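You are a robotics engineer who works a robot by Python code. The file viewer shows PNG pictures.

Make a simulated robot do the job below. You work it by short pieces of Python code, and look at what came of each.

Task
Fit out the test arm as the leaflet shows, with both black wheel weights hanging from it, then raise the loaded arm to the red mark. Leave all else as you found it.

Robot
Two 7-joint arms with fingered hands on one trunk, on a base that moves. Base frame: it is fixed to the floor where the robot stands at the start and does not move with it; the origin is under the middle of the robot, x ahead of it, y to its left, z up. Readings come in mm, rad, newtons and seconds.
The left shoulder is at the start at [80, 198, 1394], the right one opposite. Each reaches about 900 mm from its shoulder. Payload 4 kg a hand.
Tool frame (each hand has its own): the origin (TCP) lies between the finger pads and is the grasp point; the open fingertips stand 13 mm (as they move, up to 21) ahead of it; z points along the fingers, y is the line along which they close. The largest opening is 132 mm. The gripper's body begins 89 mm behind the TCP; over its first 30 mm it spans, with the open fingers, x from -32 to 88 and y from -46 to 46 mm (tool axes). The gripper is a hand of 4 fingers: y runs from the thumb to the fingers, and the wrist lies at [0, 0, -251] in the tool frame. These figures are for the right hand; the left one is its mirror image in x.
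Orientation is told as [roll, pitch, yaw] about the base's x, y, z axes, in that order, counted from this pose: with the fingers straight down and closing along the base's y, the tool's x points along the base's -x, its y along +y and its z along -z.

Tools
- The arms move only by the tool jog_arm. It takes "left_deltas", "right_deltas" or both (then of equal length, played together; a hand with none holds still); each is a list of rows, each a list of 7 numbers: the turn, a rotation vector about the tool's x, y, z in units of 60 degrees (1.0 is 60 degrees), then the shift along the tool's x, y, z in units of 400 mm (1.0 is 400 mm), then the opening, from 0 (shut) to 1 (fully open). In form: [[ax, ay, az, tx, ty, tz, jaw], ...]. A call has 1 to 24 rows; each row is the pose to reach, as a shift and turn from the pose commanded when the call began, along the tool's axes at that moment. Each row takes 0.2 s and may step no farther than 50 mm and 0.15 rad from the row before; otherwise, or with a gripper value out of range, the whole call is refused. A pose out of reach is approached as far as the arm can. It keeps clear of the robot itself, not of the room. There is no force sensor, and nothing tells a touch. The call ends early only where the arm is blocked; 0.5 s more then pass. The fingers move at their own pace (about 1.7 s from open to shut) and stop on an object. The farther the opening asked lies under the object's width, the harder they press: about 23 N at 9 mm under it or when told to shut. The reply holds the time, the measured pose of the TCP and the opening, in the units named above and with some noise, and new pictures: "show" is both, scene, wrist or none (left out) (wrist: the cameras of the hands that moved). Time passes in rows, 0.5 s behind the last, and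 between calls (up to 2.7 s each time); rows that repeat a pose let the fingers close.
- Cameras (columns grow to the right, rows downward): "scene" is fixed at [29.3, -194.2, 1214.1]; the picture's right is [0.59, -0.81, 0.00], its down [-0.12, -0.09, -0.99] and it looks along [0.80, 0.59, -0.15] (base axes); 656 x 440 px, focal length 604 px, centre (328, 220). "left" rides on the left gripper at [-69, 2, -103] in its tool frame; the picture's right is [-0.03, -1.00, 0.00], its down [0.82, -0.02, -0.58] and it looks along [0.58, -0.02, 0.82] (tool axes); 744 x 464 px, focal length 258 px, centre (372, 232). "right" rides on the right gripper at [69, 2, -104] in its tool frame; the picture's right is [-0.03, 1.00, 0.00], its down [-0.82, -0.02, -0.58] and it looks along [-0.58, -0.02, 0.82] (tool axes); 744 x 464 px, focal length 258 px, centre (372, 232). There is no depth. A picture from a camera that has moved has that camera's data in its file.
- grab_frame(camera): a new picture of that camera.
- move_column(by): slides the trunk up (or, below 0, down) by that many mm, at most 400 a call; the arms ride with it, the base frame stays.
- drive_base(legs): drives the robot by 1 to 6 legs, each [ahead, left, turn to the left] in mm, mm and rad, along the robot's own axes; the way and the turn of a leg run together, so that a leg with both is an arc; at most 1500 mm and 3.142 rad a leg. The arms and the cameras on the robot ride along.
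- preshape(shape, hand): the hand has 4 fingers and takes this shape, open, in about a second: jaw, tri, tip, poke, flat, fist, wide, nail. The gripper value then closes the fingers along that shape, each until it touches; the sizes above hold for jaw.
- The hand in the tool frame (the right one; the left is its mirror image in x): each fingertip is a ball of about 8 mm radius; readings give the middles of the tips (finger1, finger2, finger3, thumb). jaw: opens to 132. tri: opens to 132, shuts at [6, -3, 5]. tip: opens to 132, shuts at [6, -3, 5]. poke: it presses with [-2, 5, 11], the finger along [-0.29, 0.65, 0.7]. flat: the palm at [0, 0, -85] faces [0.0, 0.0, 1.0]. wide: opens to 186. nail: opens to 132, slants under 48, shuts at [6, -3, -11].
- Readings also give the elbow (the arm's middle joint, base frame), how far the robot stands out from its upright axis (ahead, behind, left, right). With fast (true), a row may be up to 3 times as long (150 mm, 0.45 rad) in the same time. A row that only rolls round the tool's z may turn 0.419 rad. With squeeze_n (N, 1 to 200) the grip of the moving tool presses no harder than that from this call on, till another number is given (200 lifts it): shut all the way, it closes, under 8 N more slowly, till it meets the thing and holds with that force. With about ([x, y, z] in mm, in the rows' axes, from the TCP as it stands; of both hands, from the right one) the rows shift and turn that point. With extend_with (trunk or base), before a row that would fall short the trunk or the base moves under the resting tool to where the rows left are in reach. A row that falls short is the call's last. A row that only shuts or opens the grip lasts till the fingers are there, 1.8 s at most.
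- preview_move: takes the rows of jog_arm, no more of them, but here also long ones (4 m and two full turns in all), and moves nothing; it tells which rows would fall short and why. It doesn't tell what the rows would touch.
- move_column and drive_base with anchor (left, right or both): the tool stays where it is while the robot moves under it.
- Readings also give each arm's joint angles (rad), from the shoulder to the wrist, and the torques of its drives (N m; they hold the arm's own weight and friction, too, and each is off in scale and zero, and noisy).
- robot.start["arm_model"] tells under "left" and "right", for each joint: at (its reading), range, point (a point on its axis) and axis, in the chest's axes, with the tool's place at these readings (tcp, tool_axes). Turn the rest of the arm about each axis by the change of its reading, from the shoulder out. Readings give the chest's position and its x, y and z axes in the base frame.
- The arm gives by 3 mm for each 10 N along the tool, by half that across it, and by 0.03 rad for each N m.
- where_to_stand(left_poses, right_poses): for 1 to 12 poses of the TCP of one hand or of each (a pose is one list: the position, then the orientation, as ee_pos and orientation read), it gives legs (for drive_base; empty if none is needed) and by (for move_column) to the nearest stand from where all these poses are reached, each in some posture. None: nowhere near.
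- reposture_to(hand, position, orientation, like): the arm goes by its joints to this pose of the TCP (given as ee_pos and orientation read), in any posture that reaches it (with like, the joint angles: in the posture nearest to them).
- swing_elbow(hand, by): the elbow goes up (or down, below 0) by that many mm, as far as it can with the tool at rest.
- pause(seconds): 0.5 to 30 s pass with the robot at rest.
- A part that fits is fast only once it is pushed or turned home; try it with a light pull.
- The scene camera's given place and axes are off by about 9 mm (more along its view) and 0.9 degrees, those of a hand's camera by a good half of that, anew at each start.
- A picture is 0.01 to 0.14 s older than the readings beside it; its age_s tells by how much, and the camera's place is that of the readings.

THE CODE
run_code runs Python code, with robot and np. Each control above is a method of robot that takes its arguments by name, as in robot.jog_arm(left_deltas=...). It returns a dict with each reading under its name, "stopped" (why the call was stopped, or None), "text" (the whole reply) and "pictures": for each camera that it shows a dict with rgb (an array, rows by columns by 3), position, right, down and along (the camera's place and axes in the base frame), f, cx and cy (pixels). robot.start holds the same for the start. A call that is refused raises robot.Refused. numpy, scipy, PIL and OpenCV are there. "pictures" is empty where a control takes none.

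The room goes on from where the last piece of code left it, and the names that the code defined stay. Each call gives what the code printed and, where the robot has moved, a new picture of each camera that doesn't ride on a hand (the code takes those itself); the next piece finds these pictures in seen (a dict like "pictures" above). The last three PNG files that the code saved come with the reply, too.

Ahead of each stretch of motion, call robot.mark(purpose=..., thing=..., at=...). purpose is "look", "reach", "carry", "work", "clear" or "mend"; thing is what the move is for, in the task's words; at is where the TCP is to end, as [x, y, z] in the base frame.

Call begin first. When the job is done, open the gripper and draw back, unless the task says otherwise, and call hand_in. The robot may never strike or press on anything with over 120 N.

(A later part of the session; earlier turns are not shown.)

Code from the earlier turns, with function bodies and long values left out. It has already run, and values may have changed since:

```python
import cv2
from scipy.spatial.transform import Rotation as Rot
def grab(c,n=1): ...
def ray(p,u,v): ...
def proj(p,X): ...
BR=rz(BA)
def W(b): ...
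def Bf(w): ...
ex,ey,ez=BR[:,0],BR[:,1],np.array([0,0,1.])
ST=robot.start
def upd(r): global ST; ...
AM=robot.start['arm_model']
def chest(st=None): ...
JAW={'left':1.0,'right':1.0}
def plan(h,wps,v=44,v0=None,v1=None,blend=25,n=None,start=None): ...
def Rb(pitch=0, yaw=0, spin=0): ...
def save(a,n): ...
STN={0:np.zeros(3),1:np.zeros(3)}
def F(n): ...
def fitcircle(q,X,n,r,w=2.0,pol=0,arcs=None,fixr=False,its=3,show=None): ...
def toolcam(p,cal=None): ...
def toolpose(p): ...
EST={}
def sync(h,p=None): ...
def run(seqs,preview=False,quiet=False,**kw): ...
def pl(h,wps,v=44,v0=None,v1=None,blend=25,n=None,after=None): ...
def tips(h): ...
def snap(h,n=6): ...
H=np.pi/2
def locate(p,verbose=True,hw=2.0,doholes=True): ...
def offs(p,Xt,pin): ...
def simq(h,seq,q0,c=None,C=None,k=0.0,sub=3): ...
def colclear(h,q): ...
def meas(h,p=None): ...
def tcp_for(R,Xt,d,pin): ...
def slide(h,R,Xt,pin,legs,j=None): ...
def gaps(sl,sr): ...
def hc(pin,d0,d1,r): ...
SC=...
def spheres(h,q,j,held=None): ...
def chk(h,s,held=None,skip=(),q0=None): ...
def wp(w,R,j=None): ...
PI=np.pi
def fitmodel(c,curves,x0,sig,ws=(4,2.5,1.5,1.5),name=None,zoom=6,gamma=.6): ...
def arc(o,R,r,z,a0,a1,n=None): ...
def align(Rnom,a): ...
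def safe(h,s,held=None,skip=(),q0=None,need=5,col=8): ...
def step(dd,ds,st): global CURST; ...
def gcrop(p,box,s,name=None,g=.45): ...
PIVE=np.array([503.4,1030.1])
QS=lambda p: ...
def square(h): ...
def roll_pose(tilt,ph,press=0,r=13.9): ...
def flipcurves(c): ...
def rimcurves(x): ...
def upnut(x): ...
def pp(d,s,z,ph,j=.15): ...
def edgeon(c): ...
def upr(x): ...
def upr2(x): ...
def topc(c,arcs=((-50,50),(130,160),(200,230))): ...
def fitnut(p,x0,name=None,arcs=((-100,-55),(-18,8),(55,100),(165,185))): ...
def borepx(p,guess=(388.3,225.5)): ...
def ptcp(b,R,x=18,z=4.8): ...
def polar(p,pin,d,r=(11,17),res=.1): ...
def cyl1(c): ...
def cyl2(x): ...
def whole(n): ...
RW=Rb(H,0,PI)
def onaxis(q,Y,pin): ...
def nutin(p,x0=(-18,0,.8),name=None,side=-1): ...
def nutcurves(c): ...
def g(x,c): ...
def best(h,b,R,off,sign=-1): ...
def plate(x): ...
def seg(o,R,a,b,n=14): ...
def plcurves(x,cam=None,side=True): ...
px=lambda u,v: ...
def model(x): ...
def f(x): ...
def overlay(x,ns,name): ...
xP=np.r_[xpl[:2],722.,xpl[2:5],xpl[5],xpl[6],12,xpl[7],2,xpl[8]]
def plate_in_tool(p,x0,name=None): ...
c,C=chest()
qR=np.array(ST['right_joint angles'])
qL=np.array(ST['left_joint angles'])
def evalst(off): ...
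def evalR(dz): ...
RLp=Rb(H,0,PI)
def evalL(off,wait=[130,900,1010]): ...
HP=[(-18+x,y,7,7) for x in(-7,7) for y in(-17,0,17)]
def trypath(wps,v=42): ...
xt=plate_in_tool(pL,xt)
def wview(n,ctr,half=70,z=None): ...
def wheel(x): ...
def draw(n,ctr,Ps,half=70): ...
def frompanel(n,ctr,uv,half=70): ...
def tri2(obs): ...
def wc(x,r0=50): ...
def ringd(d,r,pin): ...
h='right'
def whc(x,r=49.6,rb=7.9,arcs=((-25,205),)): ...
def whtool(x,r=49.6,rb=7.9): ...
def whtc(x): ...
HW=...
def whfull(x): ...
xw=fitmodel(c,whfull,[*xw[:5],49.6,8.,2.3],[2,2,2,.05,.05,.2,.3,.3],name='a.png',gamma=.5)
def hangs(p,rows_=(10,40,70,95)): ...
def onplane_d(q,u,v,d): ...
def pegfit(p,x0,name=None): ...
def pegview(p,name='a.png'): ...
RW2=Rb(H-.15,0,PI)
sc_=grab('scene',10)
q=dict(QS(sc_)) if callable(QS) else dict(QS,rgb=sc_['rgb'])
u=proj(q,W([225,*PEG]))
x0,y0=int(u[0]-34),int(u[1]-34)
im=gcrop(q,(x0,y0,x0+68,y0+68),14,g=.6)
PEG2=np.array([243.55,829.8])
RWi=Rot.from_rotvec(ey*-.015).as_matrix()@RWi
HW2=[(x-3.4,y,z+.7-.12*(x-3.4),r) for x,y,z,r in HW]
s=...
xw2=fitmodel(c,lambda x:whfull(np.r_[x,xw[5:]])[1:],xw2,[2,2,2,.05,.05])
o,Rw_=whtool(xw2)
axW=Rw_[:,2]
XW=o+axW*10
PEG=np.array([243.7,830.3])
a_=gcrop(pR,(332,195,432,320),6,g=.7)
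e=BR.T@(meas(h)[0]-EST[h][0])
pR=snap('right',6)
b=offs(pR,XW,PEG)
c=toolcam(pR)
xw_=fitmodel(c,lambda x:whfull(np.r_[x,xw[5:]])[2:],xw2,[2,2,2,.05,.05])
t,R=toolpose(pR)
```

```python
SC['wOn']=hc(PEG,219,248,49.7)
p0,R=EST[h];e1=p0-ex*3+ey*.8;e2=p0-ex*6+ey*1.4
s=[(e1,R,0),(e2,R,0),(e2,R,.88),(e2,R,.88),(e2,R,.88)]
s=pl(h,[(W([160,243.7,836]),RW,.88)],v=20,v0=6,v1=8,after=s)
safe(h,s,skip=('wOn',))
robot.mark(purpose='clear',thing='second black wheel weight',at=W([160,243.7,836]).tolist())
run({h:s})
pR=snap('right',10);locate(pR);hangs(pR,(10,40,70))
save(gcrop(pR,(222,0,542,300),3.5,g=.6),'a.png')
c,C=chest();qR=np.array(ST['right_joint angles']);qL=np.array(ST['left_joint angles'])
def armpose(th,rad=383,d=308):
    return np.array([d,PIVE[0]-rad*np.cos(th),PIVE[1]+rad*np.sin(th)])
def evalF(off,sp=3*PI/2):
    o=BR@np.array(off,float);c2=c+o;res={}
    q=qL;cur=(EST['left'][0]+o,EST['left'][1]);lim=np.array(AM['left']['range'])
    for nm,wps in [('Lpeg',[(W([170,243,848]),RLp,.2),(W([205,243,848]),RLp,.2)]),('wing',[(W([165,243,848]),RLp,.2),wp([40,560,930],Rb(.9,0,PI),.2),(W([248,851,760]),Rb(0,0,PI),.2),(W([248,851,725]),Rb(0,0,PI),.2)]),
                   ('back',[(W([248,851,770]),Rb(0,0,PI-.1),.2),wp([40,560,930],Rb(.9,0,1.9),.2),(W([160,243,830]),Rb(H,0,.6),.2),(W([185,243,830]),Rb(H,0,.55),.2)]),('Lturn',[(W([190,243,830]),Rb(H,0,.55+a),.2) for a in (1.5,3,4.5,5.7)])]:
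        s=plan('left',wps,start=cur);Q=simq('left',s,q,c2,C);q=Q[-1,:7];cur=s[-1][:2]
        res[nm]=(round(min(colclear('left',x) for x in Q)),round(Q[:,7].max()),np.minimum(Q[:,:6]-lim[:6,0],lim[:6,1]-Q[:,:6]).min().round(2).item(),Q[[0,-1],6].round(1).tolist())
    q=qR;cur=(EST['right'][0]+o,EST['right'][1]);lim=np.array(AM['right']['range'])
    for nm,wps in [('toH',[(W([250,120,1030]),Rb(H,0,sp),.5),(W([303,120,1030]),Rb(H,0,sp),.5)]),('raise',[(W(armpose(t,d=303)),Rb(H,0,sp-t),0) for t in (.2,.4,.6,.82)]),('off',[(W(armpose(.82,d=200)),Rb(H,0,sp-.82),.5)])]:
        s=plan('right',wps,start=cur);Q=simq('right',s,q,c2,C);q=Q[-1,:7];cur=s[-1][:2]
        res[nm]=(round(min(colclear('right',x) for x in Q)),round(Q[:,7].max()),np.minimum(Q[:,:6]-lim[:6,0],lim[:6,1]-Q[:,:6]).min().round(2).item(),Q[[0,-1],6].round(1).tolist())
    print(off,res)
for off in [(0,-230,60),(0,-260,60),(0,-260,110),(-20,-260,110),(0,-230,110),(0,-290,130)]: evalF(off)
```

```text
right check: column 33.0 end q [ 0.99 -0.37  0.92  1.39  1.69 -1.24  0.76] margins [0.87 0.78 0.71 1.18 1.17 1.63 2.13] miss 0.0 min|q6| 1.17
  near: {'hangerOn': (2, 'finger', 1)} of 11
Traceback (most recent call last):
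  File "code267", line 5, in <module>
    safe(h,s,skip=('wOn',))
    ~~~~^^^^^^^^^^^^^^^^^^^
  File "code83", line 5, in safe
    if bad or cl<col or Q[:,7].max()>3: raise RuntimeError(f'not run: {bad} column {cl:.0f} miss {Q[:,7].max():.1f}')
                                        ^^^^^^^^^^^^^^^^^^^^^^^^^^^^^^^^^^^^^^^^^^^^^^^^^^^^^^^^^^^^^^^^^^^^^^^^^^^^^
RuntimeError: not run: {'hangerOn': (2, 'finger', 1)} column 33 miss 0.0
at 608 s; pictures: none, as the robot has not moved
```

```python
safe(h,s[2:],skip=('wOn',))
robot.mark(purpose='clear',thing='second black wheel weight',at=W([160,243.7,836]).tolist())
run({h:s})
pR=snap('right',10);locate(pR);hangs(pR,(10,40,70))
save(gcrop(pR,(222,0,542,300),3.5,g=.6),'a.png')
c,C=chest();qR=np.array(ST['right_joint angles']);qL=np.array(ST['left_joint angles'])
def armpose(th,rad=383,d=308):
    return np.array([d,PIVE[0]-rad*np.cos(th),PIVE[1]+rad*np.sin(th)])
def evalF(off,sp=3*PI/2):
    o=BR@np.array(off,float);c2=c+o;res={}
    q=qL;cur=(EST['left'][0]+o,EST['left'][1]);lim=np.array(AM['left']['range'])
    for nm,wps in [('Lpeg',[(W([170,243,848]),RLp,.2),(W([205,243,848]),RLp,.2)]),('wing',[(W([165,243,848]),RLp,.2),wp([40,560,930],Rb(.9,0,PI),.2),(W([248,851,760]),Rb(0,0,PI),.2),(W([248,851,725]),Rb(0,0,PI),.2)]),
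                   ('back',[(W([248,851,770]),Rb(0,0,PI-.1),.2),wp([40,560,930],Rb(.9,0,1.9),.2),(W([160,243,830]),Rb(H,0,.6),.2),(W([185,243,830]),Rb(H,0,.55),.2)]),('Lturn',[(W([190,243,830]),Rb(H,0,.55+a),.2) for a in (1.5,3,4.5,5.7)])]:
        s=plan('left',wps,start=cur);Q=simq('left',s,q,c2,C);q=Q[-1,:7];cur=s[-1][:2]
        res[nm]=(round(min(colclear('left',x) for x in Q)),round(Q[:,7].max()),np.minimum(Q[:,:6]-lim[:6,0],lim[:6,1]-Q[:,:6]).min().round(2).item(),Q[[0,-1],6].round(1).tolist())
    q=qR;cur=(EST['right'][0]+o,EST['right'][1]);lim=np.array(AM['right']['range'])
    for nm,wps in [('toH',[(W([250,120,1030]),Rb(H,0,sp),.5),(W([303,120,1030]),Rb(H,0,sp),.5)]),('raise',[(W(armpose(t,d=303)),Rb(H,0,sp-t),0) for t in (.2,.4,.6,.82)]),('off',[(W(armpose(.82,d=200)),Rb(H,0,sp-.82),.5)])]:
        s=plan('right',wps,start=cur);Q=simq('right',s,q,c2,C);q=Q[-1,:7];cur=s[-1][:2]
        res[nm]=(round(min(colclear('right',x) for x in Q)),round(Q[:,7].max()),np.minimum(Q[:,:6]-lim[:6,0],lim[:6,1]-Q[:,:6]).min().round(2).item(),Q[[0,-1],6].round(1).tolist())
    print(off,res)
for off in [(0,-230,60),(0,-260,60),(0,-260,110),(-20,-260,110),(0,-230,110),(0,-290,130)]: evalF(off)
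```

```text
right check: column 33.0 end q [ 0.99 -0.37  0.92  1.39  1.69 -1.24  0.76] margins [0.87 0.78 0.71 1.18 1.17 1.63 2.13] miss 0.0 min|q6| 1.17
  near: {} of 9
right at [159.  242.6 834.8] err [-1.  -1.1 -1.2] rot [-1. -1.  3.] grip 117.4 q [ 1.01 -0.37  0.91  1.39  1.71 -1.25  0.76] t 612.5
pic R165
R165 tracked 12 holes 0 med 0.10 max 0.21 pn [1.5 0.1 1.4] [-0.3  0.1 -0.4] []
hanger centre s, width, z [[np.float64(243.4), np.float64(29.6), 921], [np.float64(243.4), np.float64(29.3), 907], [np.float64(243.5), np.float64(29.3), 892]]
(0, -230, 60) {'Lpeg': (97, 0, 0.37, [1.5, 0.4]), 'wing': (27, 0, 0.03, [0.4, -1.1]), 'back': (18, 0, 0.05, [-1.0, 3.0]), 'Lturn': (103, 0, 0.0, [2.9, -2.5]), 'toH': (14, 0, 0.15, [0.8, 2.7]), 'raise': (50, 0, 0.06, [2.7, 2.7]), 'off': (126, 0, 0.01, [2.7, 2.9])}
(0, -260, 60) {'Lpeg': (97, 0, 0.46, [1.5, 0.4]), 'wing': (17, 0, 0.03, [0.4, -1.2]), 'back': (13, 0, 0.05, [-1.1, 2.9]), 'Lturn': (107, 0, 0.01, [2.9, -2.5]), 'toH': (5, 0, 0.12, [0.8, 2.7]), 'raise': (39, 0, 0.04, [2.7, 2.7]), 'off': (120, 0, 0.01, [2.7, 2.9])}
(0, -260, 110) {'Lpeg': (97, 0, 0.4, [1.5, 0.5]), 'wing': (16, 0, 0.04, [0.5, -1.3]), 'back': (13, 0, 0.07, [-1.2, 3.0]), 'Lturn': (103, 0, 0.07, [2.9, -2.4]), 'toH': (2, 0, 0.19, [0.8, 2.5]), 'raise': (29, 0, 0.03, [2.6, 2.6]), 'off': (76, 0, 0.01, [2.7, 2.8])}
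(-20, -260, 110) {'Lpeg': (97, 0, 0.36, [1.5, 0.5]), 'wing': (24, 0, 0.04, [0.5, -1.3]), 'back': (15, 0, 0.08, [-1.2, 3.0]), 'Lturn': (103, 0, 0.07, [2.9, -2.4]), 'toH': (10, 0, 0.2, [0.8, 2.5]), 'raise': (41, 0, 0.05, [2.6, 2.6]), 'off': (81, 0, 0.01, [2.6, 2.8])}
(0, -230, 110) {'Lpeg': (97, 0, 0.3, [1.5, 0.6]), 'wing': (27, 0, 0.04, [0.6, -1.2]), 'back': (15, 0, 0.07, [-1.1, 3.0]), 'Lturn': (111, 0, 0.24, [3.0, -2.6]), 'toH': (11, 0, 0.22, [0.8, 2.5]), 'raise': (41, 0, 0.05, [2.5, 2.6]), 'off': (84, 0, 0.01, [2.6, 2.8])}
(0, -290, 130) {'Lpeg': (97, 0, 0.46, [1.5, 0.5]), 'wing': (8, 0, 0.04, [0.5, -1.4]), 'back': (1, 0, 0.08, [-1.3, 3.0]), 'Lturn': (103, 0, 0.22, [2.9, -2.4]), 'toH': (-5, 0, 0.18, [0.8, 2.5]), 'raise': (16, 0, 0.02, [2.5, 2.7]), 'off': (51, 0, 0.01, [2.7, 2.8])}
at 613 s; pictures: scene, a.png
```

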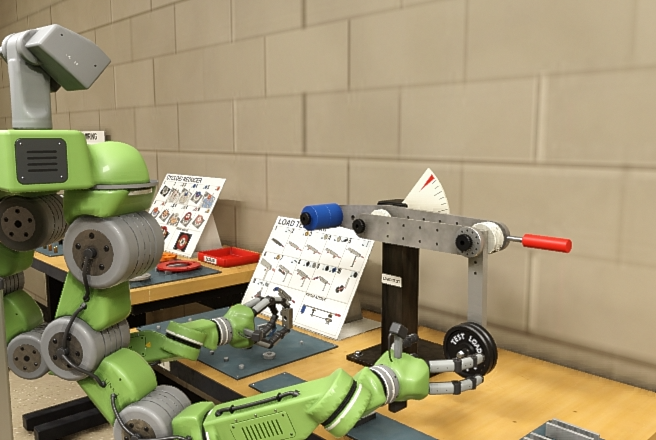

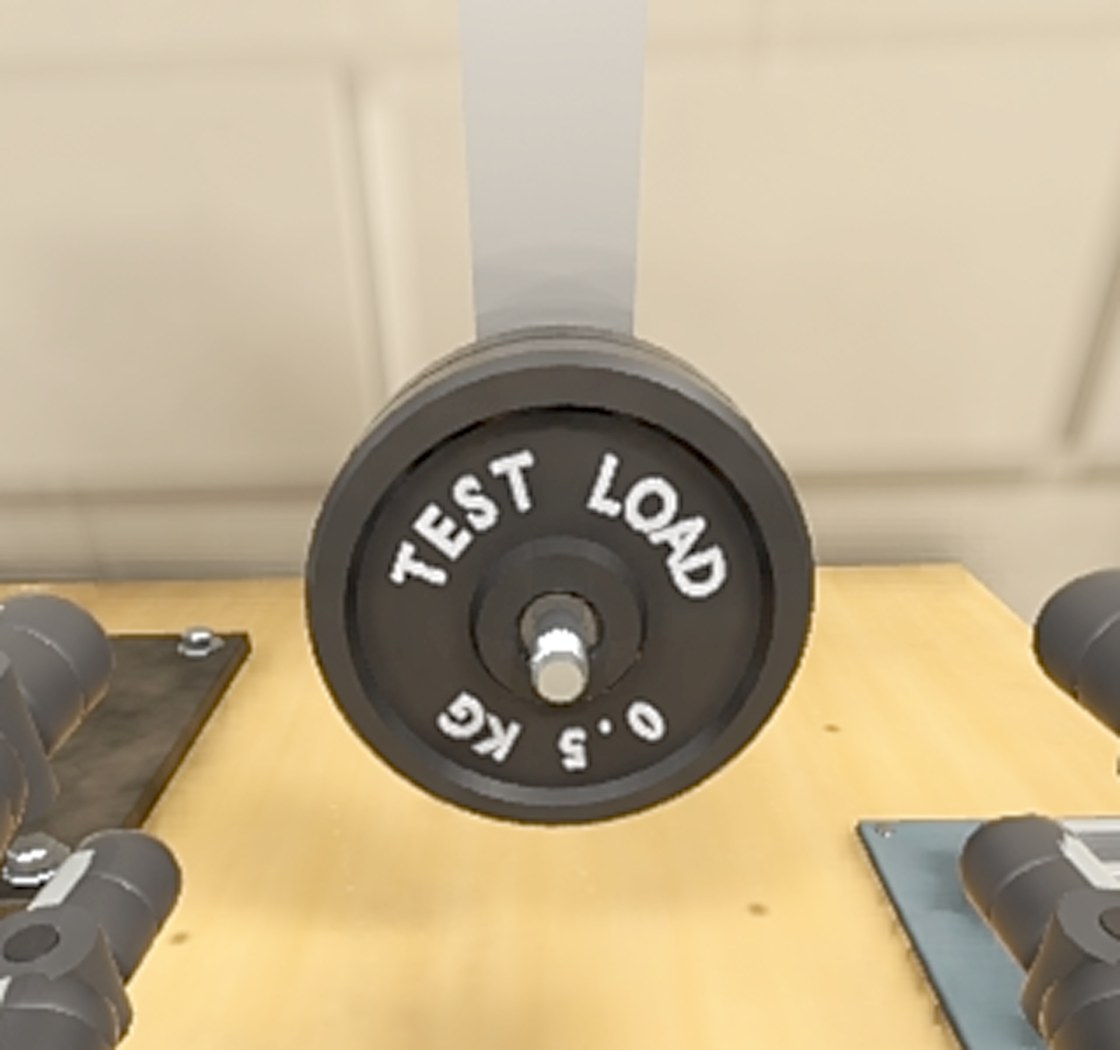

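```python
robot.mark(purpose='carry',thing='clamp plate to the hanger peg',at=W([205,243.5,847]).tolist())
r=upd(robot.move_column(by=110));print(r.get('stopped'),Bf(chest()[0]).round(1))
step(0,-230,5)
pL=snap('left',8);locate(pL);pR=snap('right',8);locate(pR)
sync('left',pL);sync('right',pR);print(STN[5],Bf(EST['left'][0]).round(1),Bf(EST['right'][0]).round(1))
xt=plate_in_tool(pL,xt,'a.png');tips('left')
save(np.vstack([gcrop(pL,(0,0,744,464),1.2,g=.7),gcrop(pR,(0,0,744,464),1.2,g=.7)]),'b.png')
```

```text
None [-353.   744.4 1153.8]
None
chest [-353.7  512.9 1153.3]
pic L166
L166 tracked 79 holes 2 med 0.15 max 1.16 pn [ 0.5 -0.5  0.2] [ 0.  -0.  -0.1] ['lf76']
pic R167
R167 tracked 4 holes 0 med 0.12 max 1.32 pn [ 0.2 -0.3  0.5] [-0.5  0.3  0.5] ['sc5']
sync left [   0.4 -231.1  109.7] [1.2 0.8 0.2]
sync right [  -0.4 -232.4  108. ] [ 2.  -0.9  5. ]
[ 0.821 -0.618  0.001] [183.9 489.4 909.4] [159.6  11.3 944. ]
fit [-17.246  -0.194   1.898  -0.006  -0.048   0.004] sd [0.129 0.083 0.283 0.022 0.007 0.011] med 0.28 n 92
left tips [[-18.1, 28.4, 5.3], [18.3, 6.4, -1.1], [18.3, -6.6, -1.4], [-17.8, -29.3, 5.9]] w 32.9
at 617 s; pictures: scene, a.png, b.png
```

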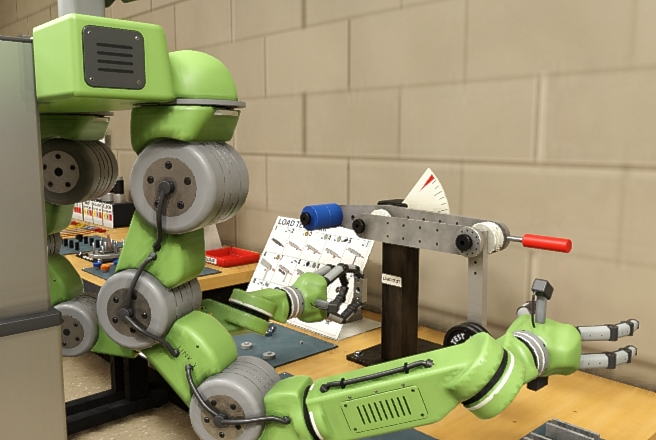

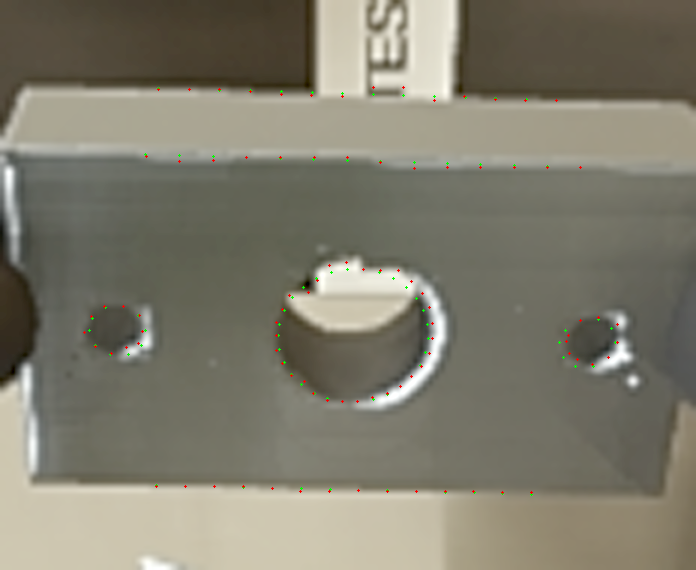

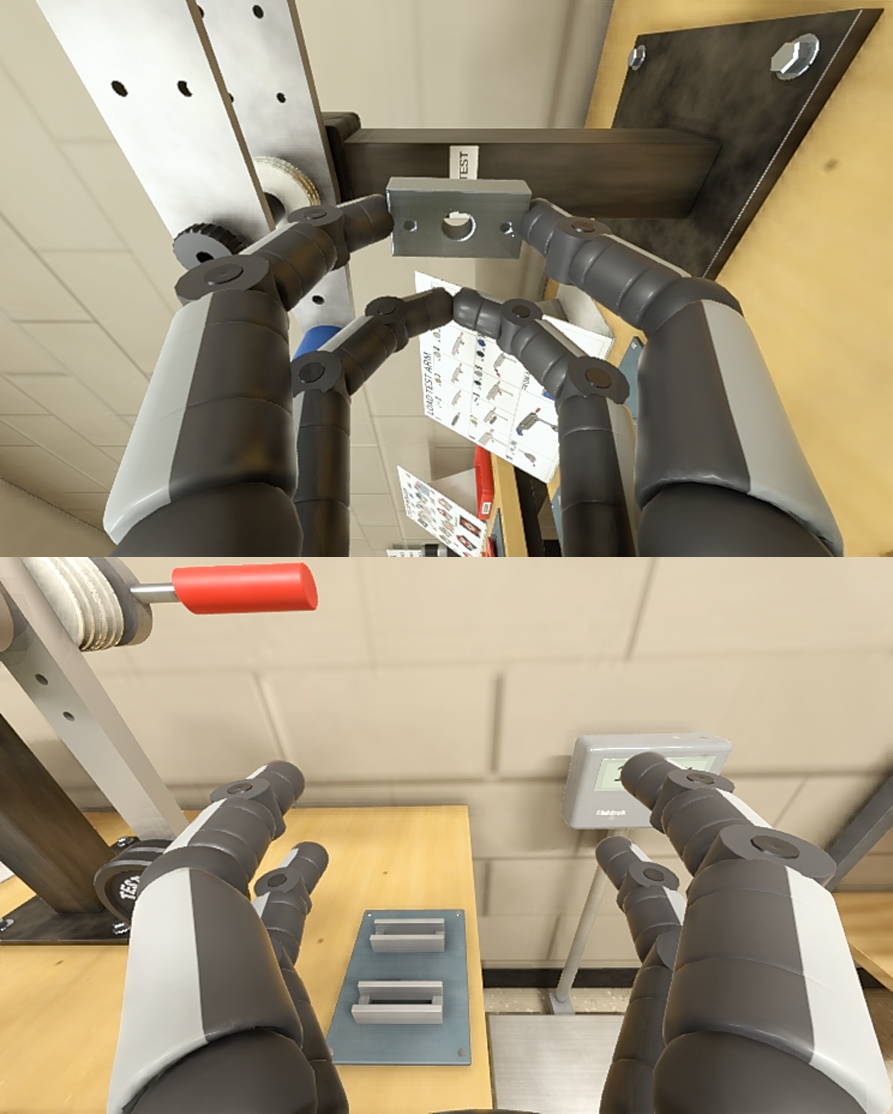

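```python
h='left'
def ptool(x):
    o=np.array(x[:3]);ax=Rot.from_rotvec(x[3:6]).as_matrix()[:,2];return o,ax
o,axP=ptool(xt);XP=o+axP*9;print(XP,axP)
PEG3=np.array([243.5,828.8])
RPi=Rot.from_rotvec(ey*-.025).as_matrix()@align(RLp,axP);print((BR.T@RPi@axP).round(3))
sl=pl(h,[(W([172,330,865]),Rb(H,0,2.6),.2),(tcp_for(RPi,XP,170,PEG3+[12,2]),RPi,.2),(tcp_for(RPi,XP,178,PEG3),RPi,.2)],v=34,v1=5)
Q=chk(h,sl,held=HP);sr=[(EST['right'][0],EST['right'][1],JAW['right'])];gaps(sl,sr)
for h_,q_ in(('left',Q[-1,:7]),('right',np.array(ST['right_joint angles']))):
    print(h_,[(a[2],Bf(a[0]).round().tolist()) for a in spheres(h_,q_,.2) if a[2] in('elbow','wrist')])
```

```text
[-17.674  -0.141  10.888] [-0.048  0.006  0.999]
[ 1.    -0.     0.025]
left check: column 97.0 end q [-1.15  0.36  0.62  0.36 -1.34 -1.42  0.69] margins [0.72 0.5  0.59 0.32 1.53 1.44 1.51] miss 0.0 min|q6| 0.99
  near: {'hangerOn': (6, 'held', 17)} of 18
left check: column 97.0 end q [-1.15  0.36  0.62  0.36 -1.34 -1.42  0.69] margins [0.72 0.5  0.59 0.32 1.53 1.44 1.51] miss 0.0 min|q6| 0.99
right check: column 32.0 end q [ 1.   -0.38  0.95  1.35  1.71 -1.24  0.74] margins [0.87 0.77 0.7  1.22 1.15 1.62 2.26] miss 0.0 min|q6| 1.24
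gaps [273, 264, 254, 244, 233, 224, 214, 204, 195, 185, 177, 169, 162, 156, 150, 147, 146, 146]
left [('elbow', [-187.0, 507.0, 933.0]), ('wrist', [-73.0, 242.0, 827.0])]
right [('elbow', [-251.0, 266.0, 875.0]), ('wrist', [-97.0, 9.0, 944.0])]
at 617 s; pictures: none, as the robot has not moved
```

```python
safe(h,sl,held=HP)
run({h:sl})
pL=snap('left',10);locate(pL);xt=plate_in_tool(pL,xt,'a.png')
save(gcrop(pL,(222,20,522,300),4,g=.6),'b.png')
def wheelfit(p,x0,arcs_front,name=None,sig=[3,2,2,.03,.01]):
    q=F(p['name'])
    def cur(x):
        o,R=wheel(x);return [(arc(o,R,49.6,2.2,a0,a1,16),0) for a0,a1 in arcs_front]
    return fitmodel(q,cur,x0,sig,name=name,gamma=.5)
q=F('R165')
def cur(x):
    o,R=wheel(x);return [(arc(o,R,49.6,2.2,195,345,30),0),(arc(o,R,47.4,0,50,130,20),0),(arc(o,R,49.6,2.2,-5,15,5),0),(arc(o,R,49.6,2.2,165,185,5),0)]
xW=fitmodel(q,cur,[225,243.5,829,-.03,0],[4,2,2,.03,.01])
Y,r,e=fitcircle(q,W([205,243.5,828.8]),ex,4,w=2,its=4,arcs=[(0,180)]);print('end on d=205',Bf(Y).round(2),r,e,Bf(q['position']).round(1))
```

```text
left check: column 97.0 end q [-1.15  0.36  0.62  0.36 -1.34 -1.42  0.69] margins [0.72 0.5  0.59 0.32 1.53 1.44 1.51] miss 0.0 min|q6| 0.99
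  near: {'hangerOn': (6, 'held', 17)} of 18
left at [179.2 244.4 846.2] err [1.2 1.1 0.5] rot [-4.  1. -2.] grip 32.6 q [-1.16  0.36  0.6   0.38 -1.33 -1.43  0.69] t 621.1
pic L168
L168 tracked 10 holes 0 med 0.12 max 0.69 pn [ 0.4 -0.8  0.9] [-0.2  0.   0.3] []
fit [-17.237   0.346   1.882   0.024  -0.081  -0.006] sd [0.146 0.096 0.335 0.025 0.007 0.013] med 0.53 n 92
fit [223.989 243.457 829.329  -0.031   0.002] sd [0.299 0.107 0.093 0.006 0.005] med 0.12 n 60
end on d=205 [205.   243.4  828.44] 4.2478626035459826 0.06668451503189665 [ 59.7 245.8 901. ]
at 621 s; pictures: scene, a.png, b.png
```

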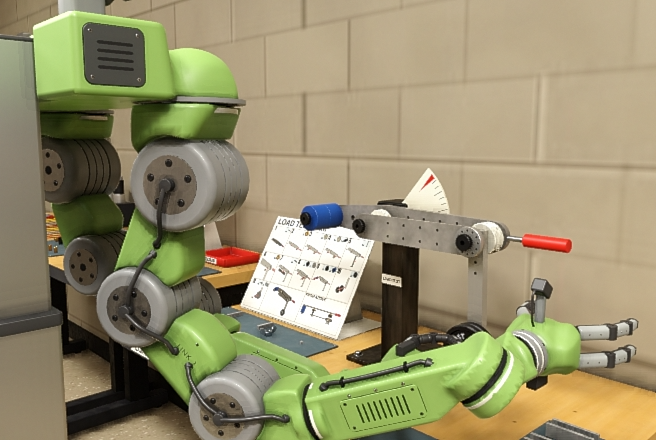

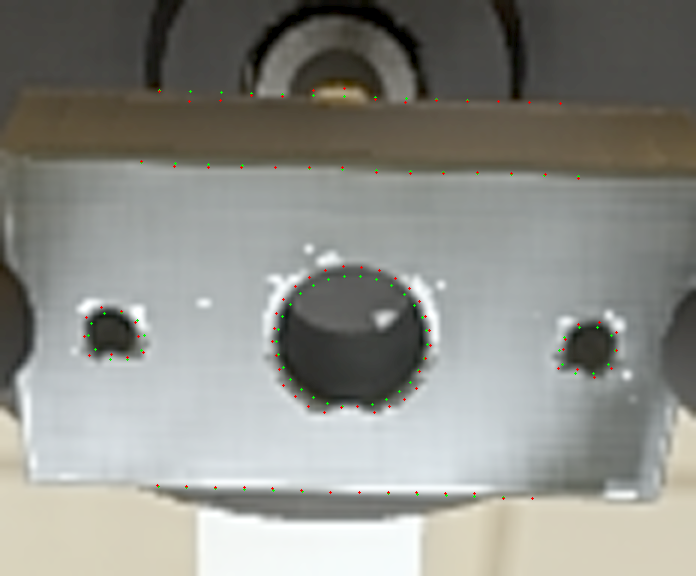

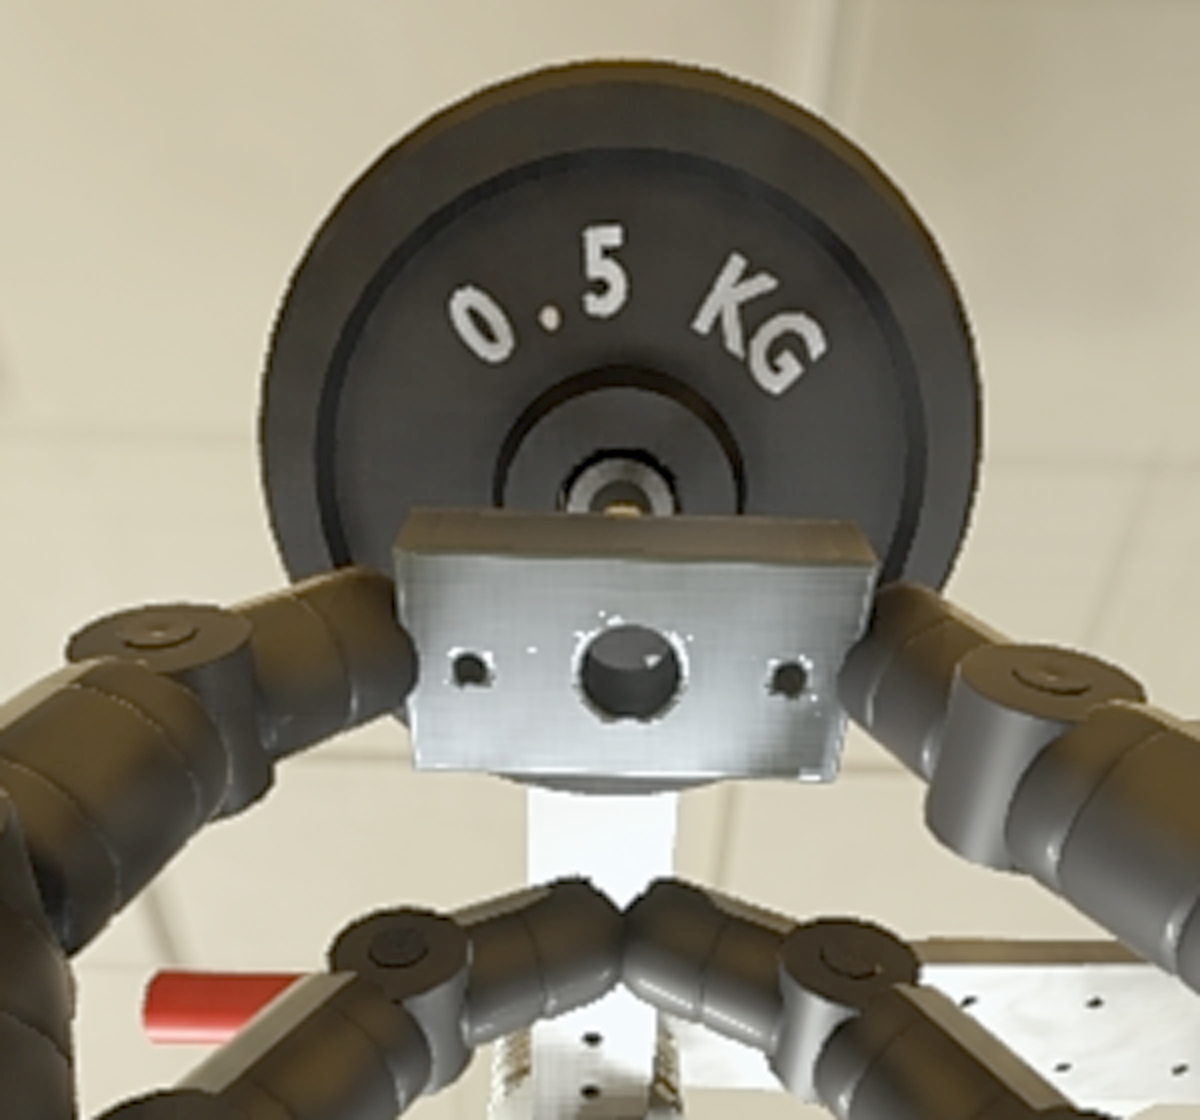

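```python
q=F('L168')
def cur(x):
    o,R=wheel(x);return [(arc(o,R,49.6,2.2,170,215,10),0),(arc(o,R,49.6,2.2,325,370,10),0),(arc(o,R,47.4,0,235,305,20),0),(arc(o,R,49.6,2.2,82,98,5),0)]
xW2=fitmodel(q,cur,xW,[3,2,2,.02,.01],name='a.png',gamma=.5)
Y,r,e=fitcircle(q,W([224.3,243.5,829.3]),ex,7,w=1.2,its=4,arcs=[(190,350)],pol=-1,fixr=True);print('shoulder',Bf(Y).round(2),r,e)
def plate2(p,x0,name=None):
    c=toolcam(p)
    def cur(x):
        o=np.array(x[:3]);R=Rot.from_rotvec(x[3:6]).as_matrix()@np.array([[0,1,0],[1,0,0],[0,0,-1.]]);L,Wd,T=xP[6:9];a,b=L/2,Wd/2;e=.7;rb=5.45
        return [(seg(o,R,[-a*e,b,-.4],[a*e,b,-.4]),0),(seg(o,R,[-a*e,-b,-T+.4],[a*e,-b,-T+.4]),0),(arc(o,R,rb,-.7,215,325,14),0),(arc(o,R,rb,-T+.7,40,140,14),0),(seg(o,R,[a,-b*.9,-.4],[a,-b*.5,-.4],4),0),(seg(o,R,[-a,-b*.9,-.4],[-a,-b*.5,-.4],4),0),(seg(o,R,[a,b*.9,-.4],[a,b*.6,-.4],4),0),(seg(o,R,[-a,b*.9,-.4],[-a,b*.6,-.4],4),0)]
    return fitmodel(c,cur,x0,[2,2,2,.02,.1,.05],ws=(2.5,2,1.5,1.5),name=name)
for p_ in (L147,L148,L149,L150,L166): plate2(p_,[-17.5,0,1,0,-.03,0])
xt=plate2(L168,[-17.5,0,1,0,-.03,0],'b.png')
```

```text
fit [225.325 243.569 827.95   -0.045   0.004] sd [0.205 0.109 0.051 0.006 0.007] med 0.13 n 45
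shoulder [224.3  243.55 827.84] 7 0.03911228254210686
fit [-17.741  -0.029  -0.336   0.003  -0.017  -0.006] sd [0.109 0.068 0.2   0.009 0.007 0.005] med 0.12 n 72
fit [-17.595   0.02    1.171  -0.     -0.032  -0.   ] sd [0.102 0.071 0.199 0.009 0.007 0.004] med 0.13 n 72
fit [-17.376   0.081   1.706   0.002  -0.014  -0.001] sd [0.117 0.089 0.251 0.01  0.007 0.005] med 0.16 n 72
fit [-17.558   0.183   1.339   0.001  -0.016   0.003] sd [0.118 0.089 0.245 0.01  0.007 0.005] med 0.15 n 72
fit [-17.69   -0.413   1.001  -0.009  -0.029   0.   ] sd [0.121 0.081 0.231 0.009 0.008 0.005] med 0.15 n 72
fit [-17.775   0.423   1.299   0.018  -0.039  -0.005] sd [0.107 0.071 0.212 0.009 0.007 0.005] med 0.14 n 72
at 621 s; pictures: a.png, b.png
```

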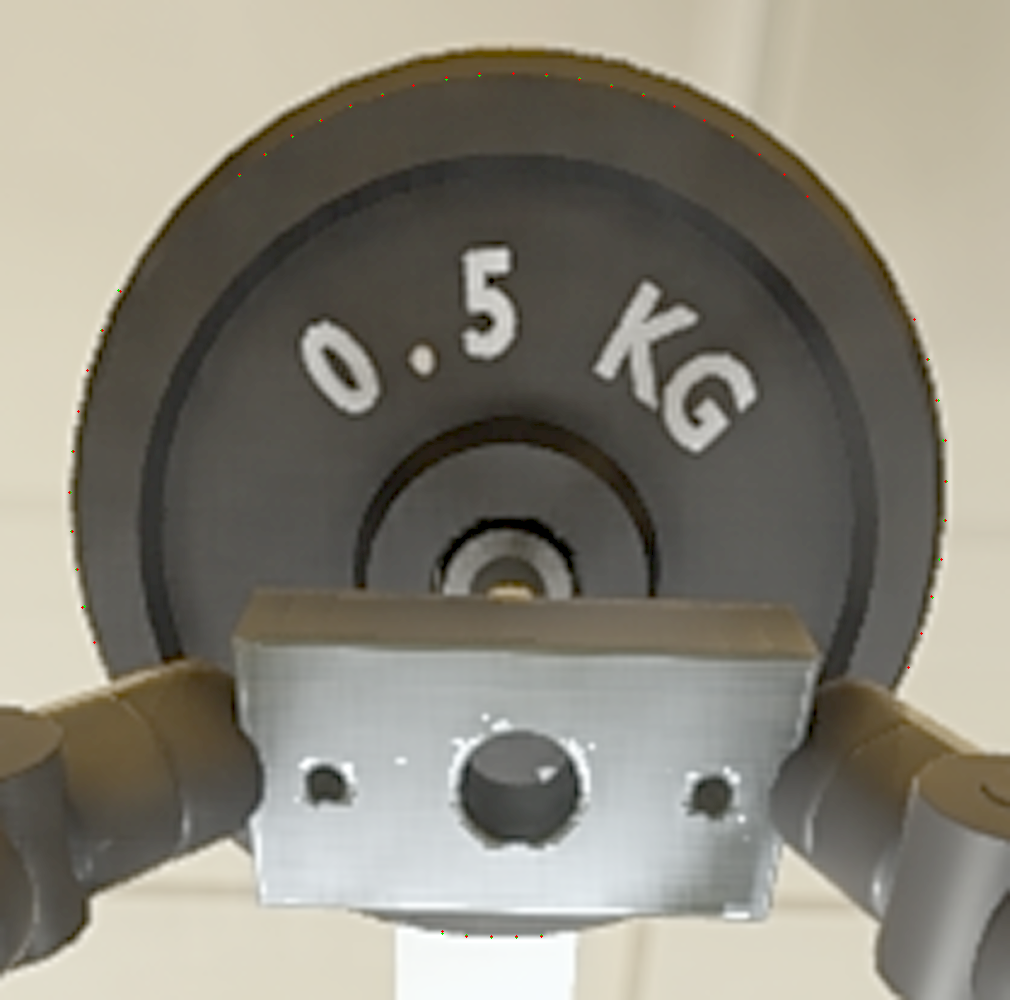

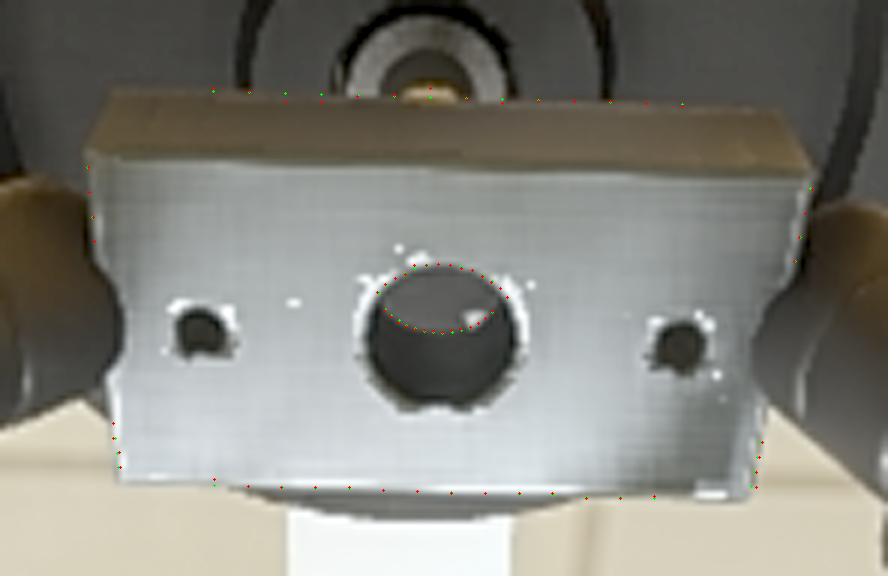

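```python
xt=np.array([-17.75,.35,1.3,.005,-.025,0]);o,axP=ptool(xt);XP=o+axP*10
RPi=Rot.from_rotvec(ey*-.03).as_matrix()@align(RLp,axP)
pegat=lambda d:np.array([243.5,828.1+.032*(d-206)])
def pslide(R,X,ds,j,n=None):
    s=None
    for d,v,v0,v1 in ds:
        dd=d+X[2];s=pl(h,[(tcp_for(R,X,d,pegat(dd)),R,j)],v=v,v0=v0,v1=v1,after=s)
    return s
sync(h,pL)
run({h:pslide(RPi,XP,[(189.5,4,3,2)],.2)})
pL=snap('left',8);locate(pL);b=offs(pL,XP,pegat(202));sync(h,pL)
q=F(pL['name']);xW3=fitmodel(q,cur,[226.2,243.5,828.4,-.04,0],[.3,2,2,.02,.01])
assert abs(b[1:]-pegat(202)).max()<1.6
run({h:pslide(RPi,XP,[(199,2,2,2)],.2)});tips(h)
pL=snap('left',8);locate(pL);b=offs(pL,XP,pegat(210))
q=F(pL['name']);xW3=fitmodel(q,lambda x:cur(x)[:3],[226.2,243.5,828.4,-.04,0],[4,2,.3,.02,.01])
plate2(pL,xt);save(gcrop(pL,(272,90,472,240),5,g=.6),'a.png')
```

```text
sync left [0.9 1.1 0.6] [-4.2 -1.2 -0.4]
left at [190.  244.4 845. ] err [ 0.5  0.5 -0.3] rot [2. 0. 1.] grip 32.6 q [-1.13  0.36  0.61  0.38 -1.34 -1.38  0.66] t 622.2
pic L169
L169 tracked 4 holes 0 med 0.21 max 0.28 pn [ 0.3 -0.7  0.6] [-0.1  0.1  0.3] []
part at [202.19 244.99 827.69] off pin (s,z) [ 1.49 -0.28] axis [ 0.999 -0.002  0.054]
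sync left [ 0.4  1.4 -0.2] [2.7 0.9 2.9]
fit [225.643 243.794 827.263  -0.045   0.003] sd [0.162 0.109 0.05  0.005 0.007] med 0.20 n 45
left at [198.9 242.9 846.4] err [-0.1 -0.9  0.9] rot [0. 1. 1.] grip 32.6 q [-1.12  0.4   0.58  0.36 -1.35 -1.37  0.66] t 623.6
left tips [[-17.4, 29.3, 5.4], [18.1, 6.2, 0.2], [17.9, -6.5, 0.6], [-17.5, -29.3, 4.8]] w 32.6
pic L170
L170 tracked 2 holes 0 med 0.08 max 0.08 pn [ 0.3 -0.4  0.4] [-0.1  0.1  0.2] []
part at [210.82 243.1  828.92] off pin (s,z) [-0.4   0.69] axis [ 0.999 -0.004  0.054]
fit [224.581 243.619 827.767  -0.05   -0.001] sd [0.218 0.107 0.047 0.012 0.006] med 0.13 n 40
fit [-17.994   0.439   1.231   0.009  -0.013  -0.001] sd [0.109 0.074 0.197 0.01  0.01  0.005] med 0.14 n 72
at 624 s; pictures: scene, a.png
```

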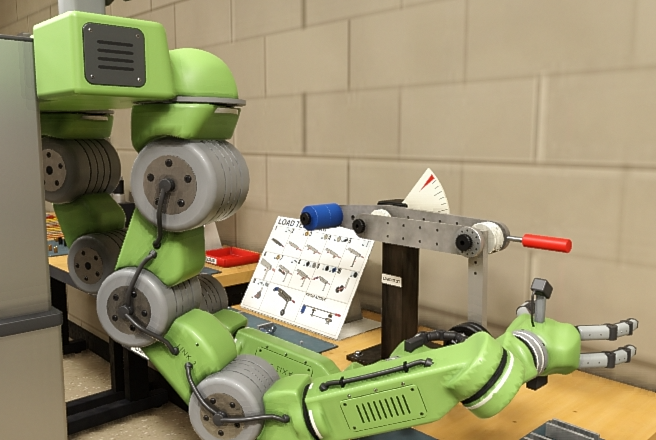

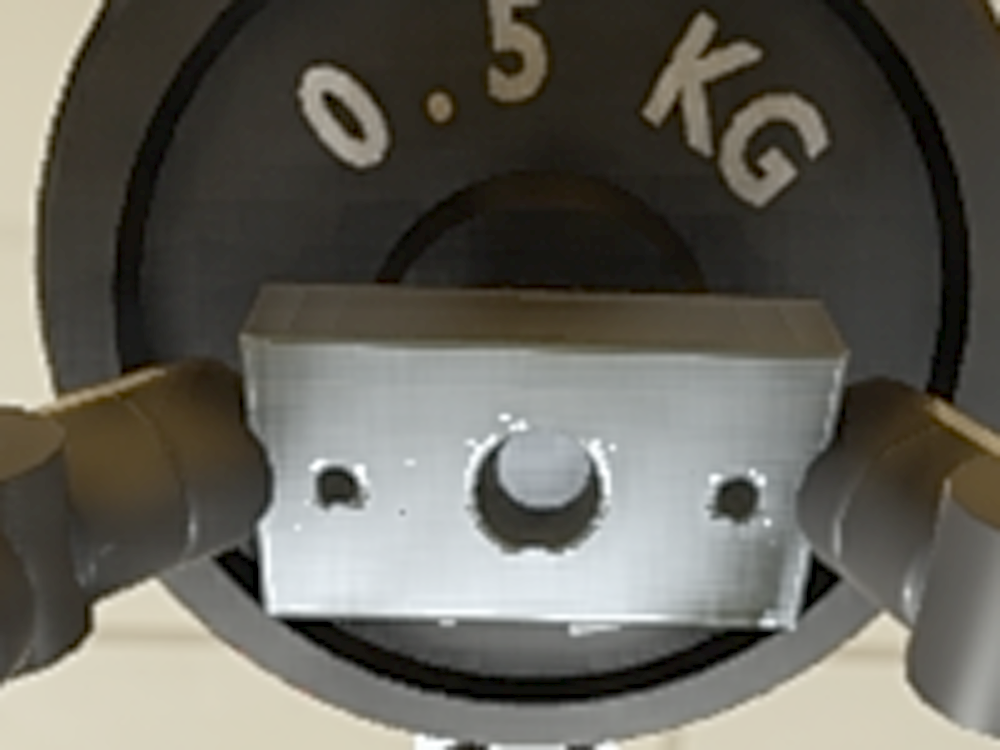

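```python
run({h:pslide(RPi,XP-[.3,0,0],[(209,4,3,3),(214.8,2,2,2)],.2)});tips(h)
pL=snap('left',8);locate(pL);b=offs(pL,XP,pegat(224))
q=F(pL['name']);xW3=fitmodel(q,lambda x:cur(x)[:3],[226.2,243.5,828.4,-.04,0],[4,2,.3,.02,.01])
save(gcrop(pL,(272,90,472,240),5,g=.6),'a.png')
```

```text
left at [212.4 242.1 846.9] err [-2.4 -1.8  0.5] rot [ 1.  3. -0.] grip 32.7 q [-1.09  0.45  0.54  0.35 -1.37 -1.34  0.67] t 625.4
left tips [[-17.4, 29.3, 5.4], [18.1, 6.2, 0.2], [17.9, -6.5, 0.6], [-18.6, -29.4, 5.3]] w 32.7
pic L171
no landmarks
part at [225.25 242.04 828.82] off pin (s,z) [-1.46  0.14] axis [ 0.999 -0.005  0.052]
fit [228.096 241.963 826.846  -0.044   0.001] sd [0.231 0.112 0.045 0.012 0.006] med 0.24 n 39
at 625 s; pictures: scene, a.png
```

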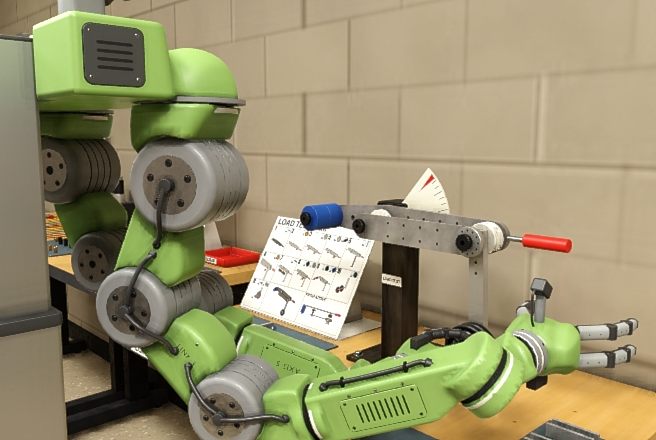

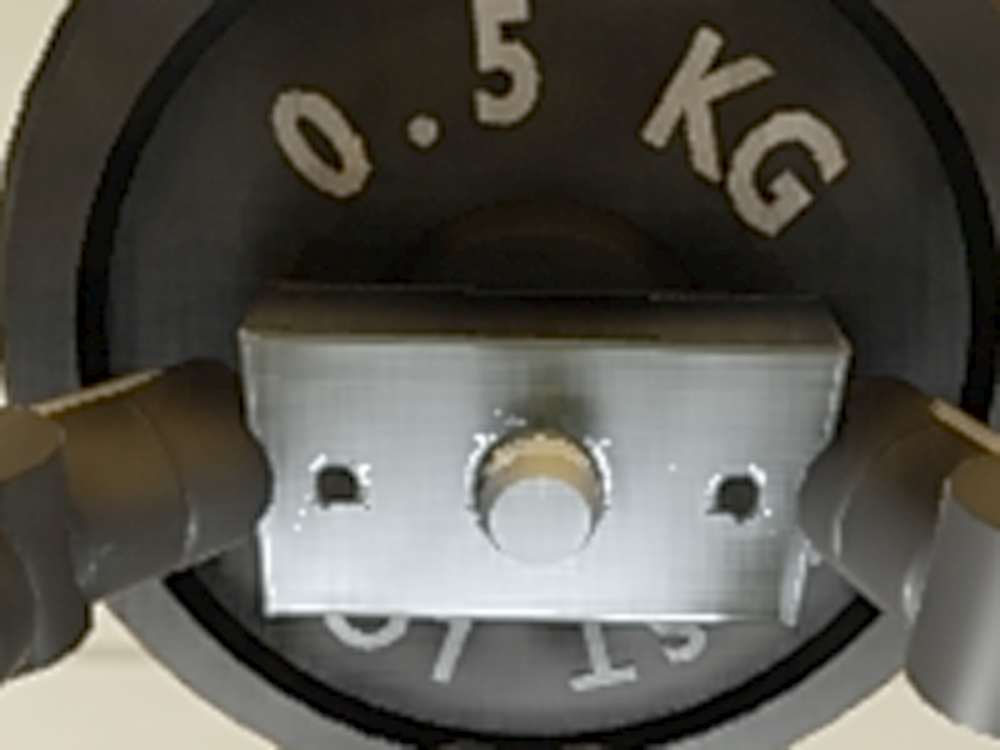

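```python
c=toolcam(pL);x_=plate2(pL,xt);o_,ax_=ptool(xt)
sh=[];Y,r,e=fitcircle(c,o_-ax_*6,ax_,4.2,w=1.5,its=4,show=sh,arcs=[(-10,190)]);print(Y,r,e)
u=proj(c,Y);rr=ray(c,*u);t_=np.linalg.lstsq(np.c_[rr,-ax_],o_-c['position'],rcond=None)[0];print('end relative to plate face',t_[1],'r',r*t_[0]/np.linalg.norm(Y-c['position']))
im=gcrop(pL,(340,130,420,220),12,g=.6)
for z,r_,col in [(0,6.1,(255,0,0)),(-8,4.2,(0,255,0)),(-6,4.2,(0,0,255)),(12,15.5,(255,0,255)),(14,15.5,(0,255,255))]:
    for p_ in proj(c,arc(o_,np.eye(3),r_,z,0,350,36)): cv2.circle(im,tuple(((p_-[340,130]+.5)*12).astype(int).tolist()),2,col,-1)
save(im,'a.png');save(gcrop(pL,(300,100,450,200),8,g=.35),'b.png')
```

```text
fit [-17.527   0.408   1.173   0.003  -0.101   0.   ] sd [0.14  0.094 0.27  0.011 0.009 0.006] med 0.43 n 72
[-18.118   0.432  -4.711] 4.073848754986932 0.04441508749266232
end relative to plate face -5.052401255583009 r 4.115704335140205
at 625 s; pictures: a.png, b.png
```

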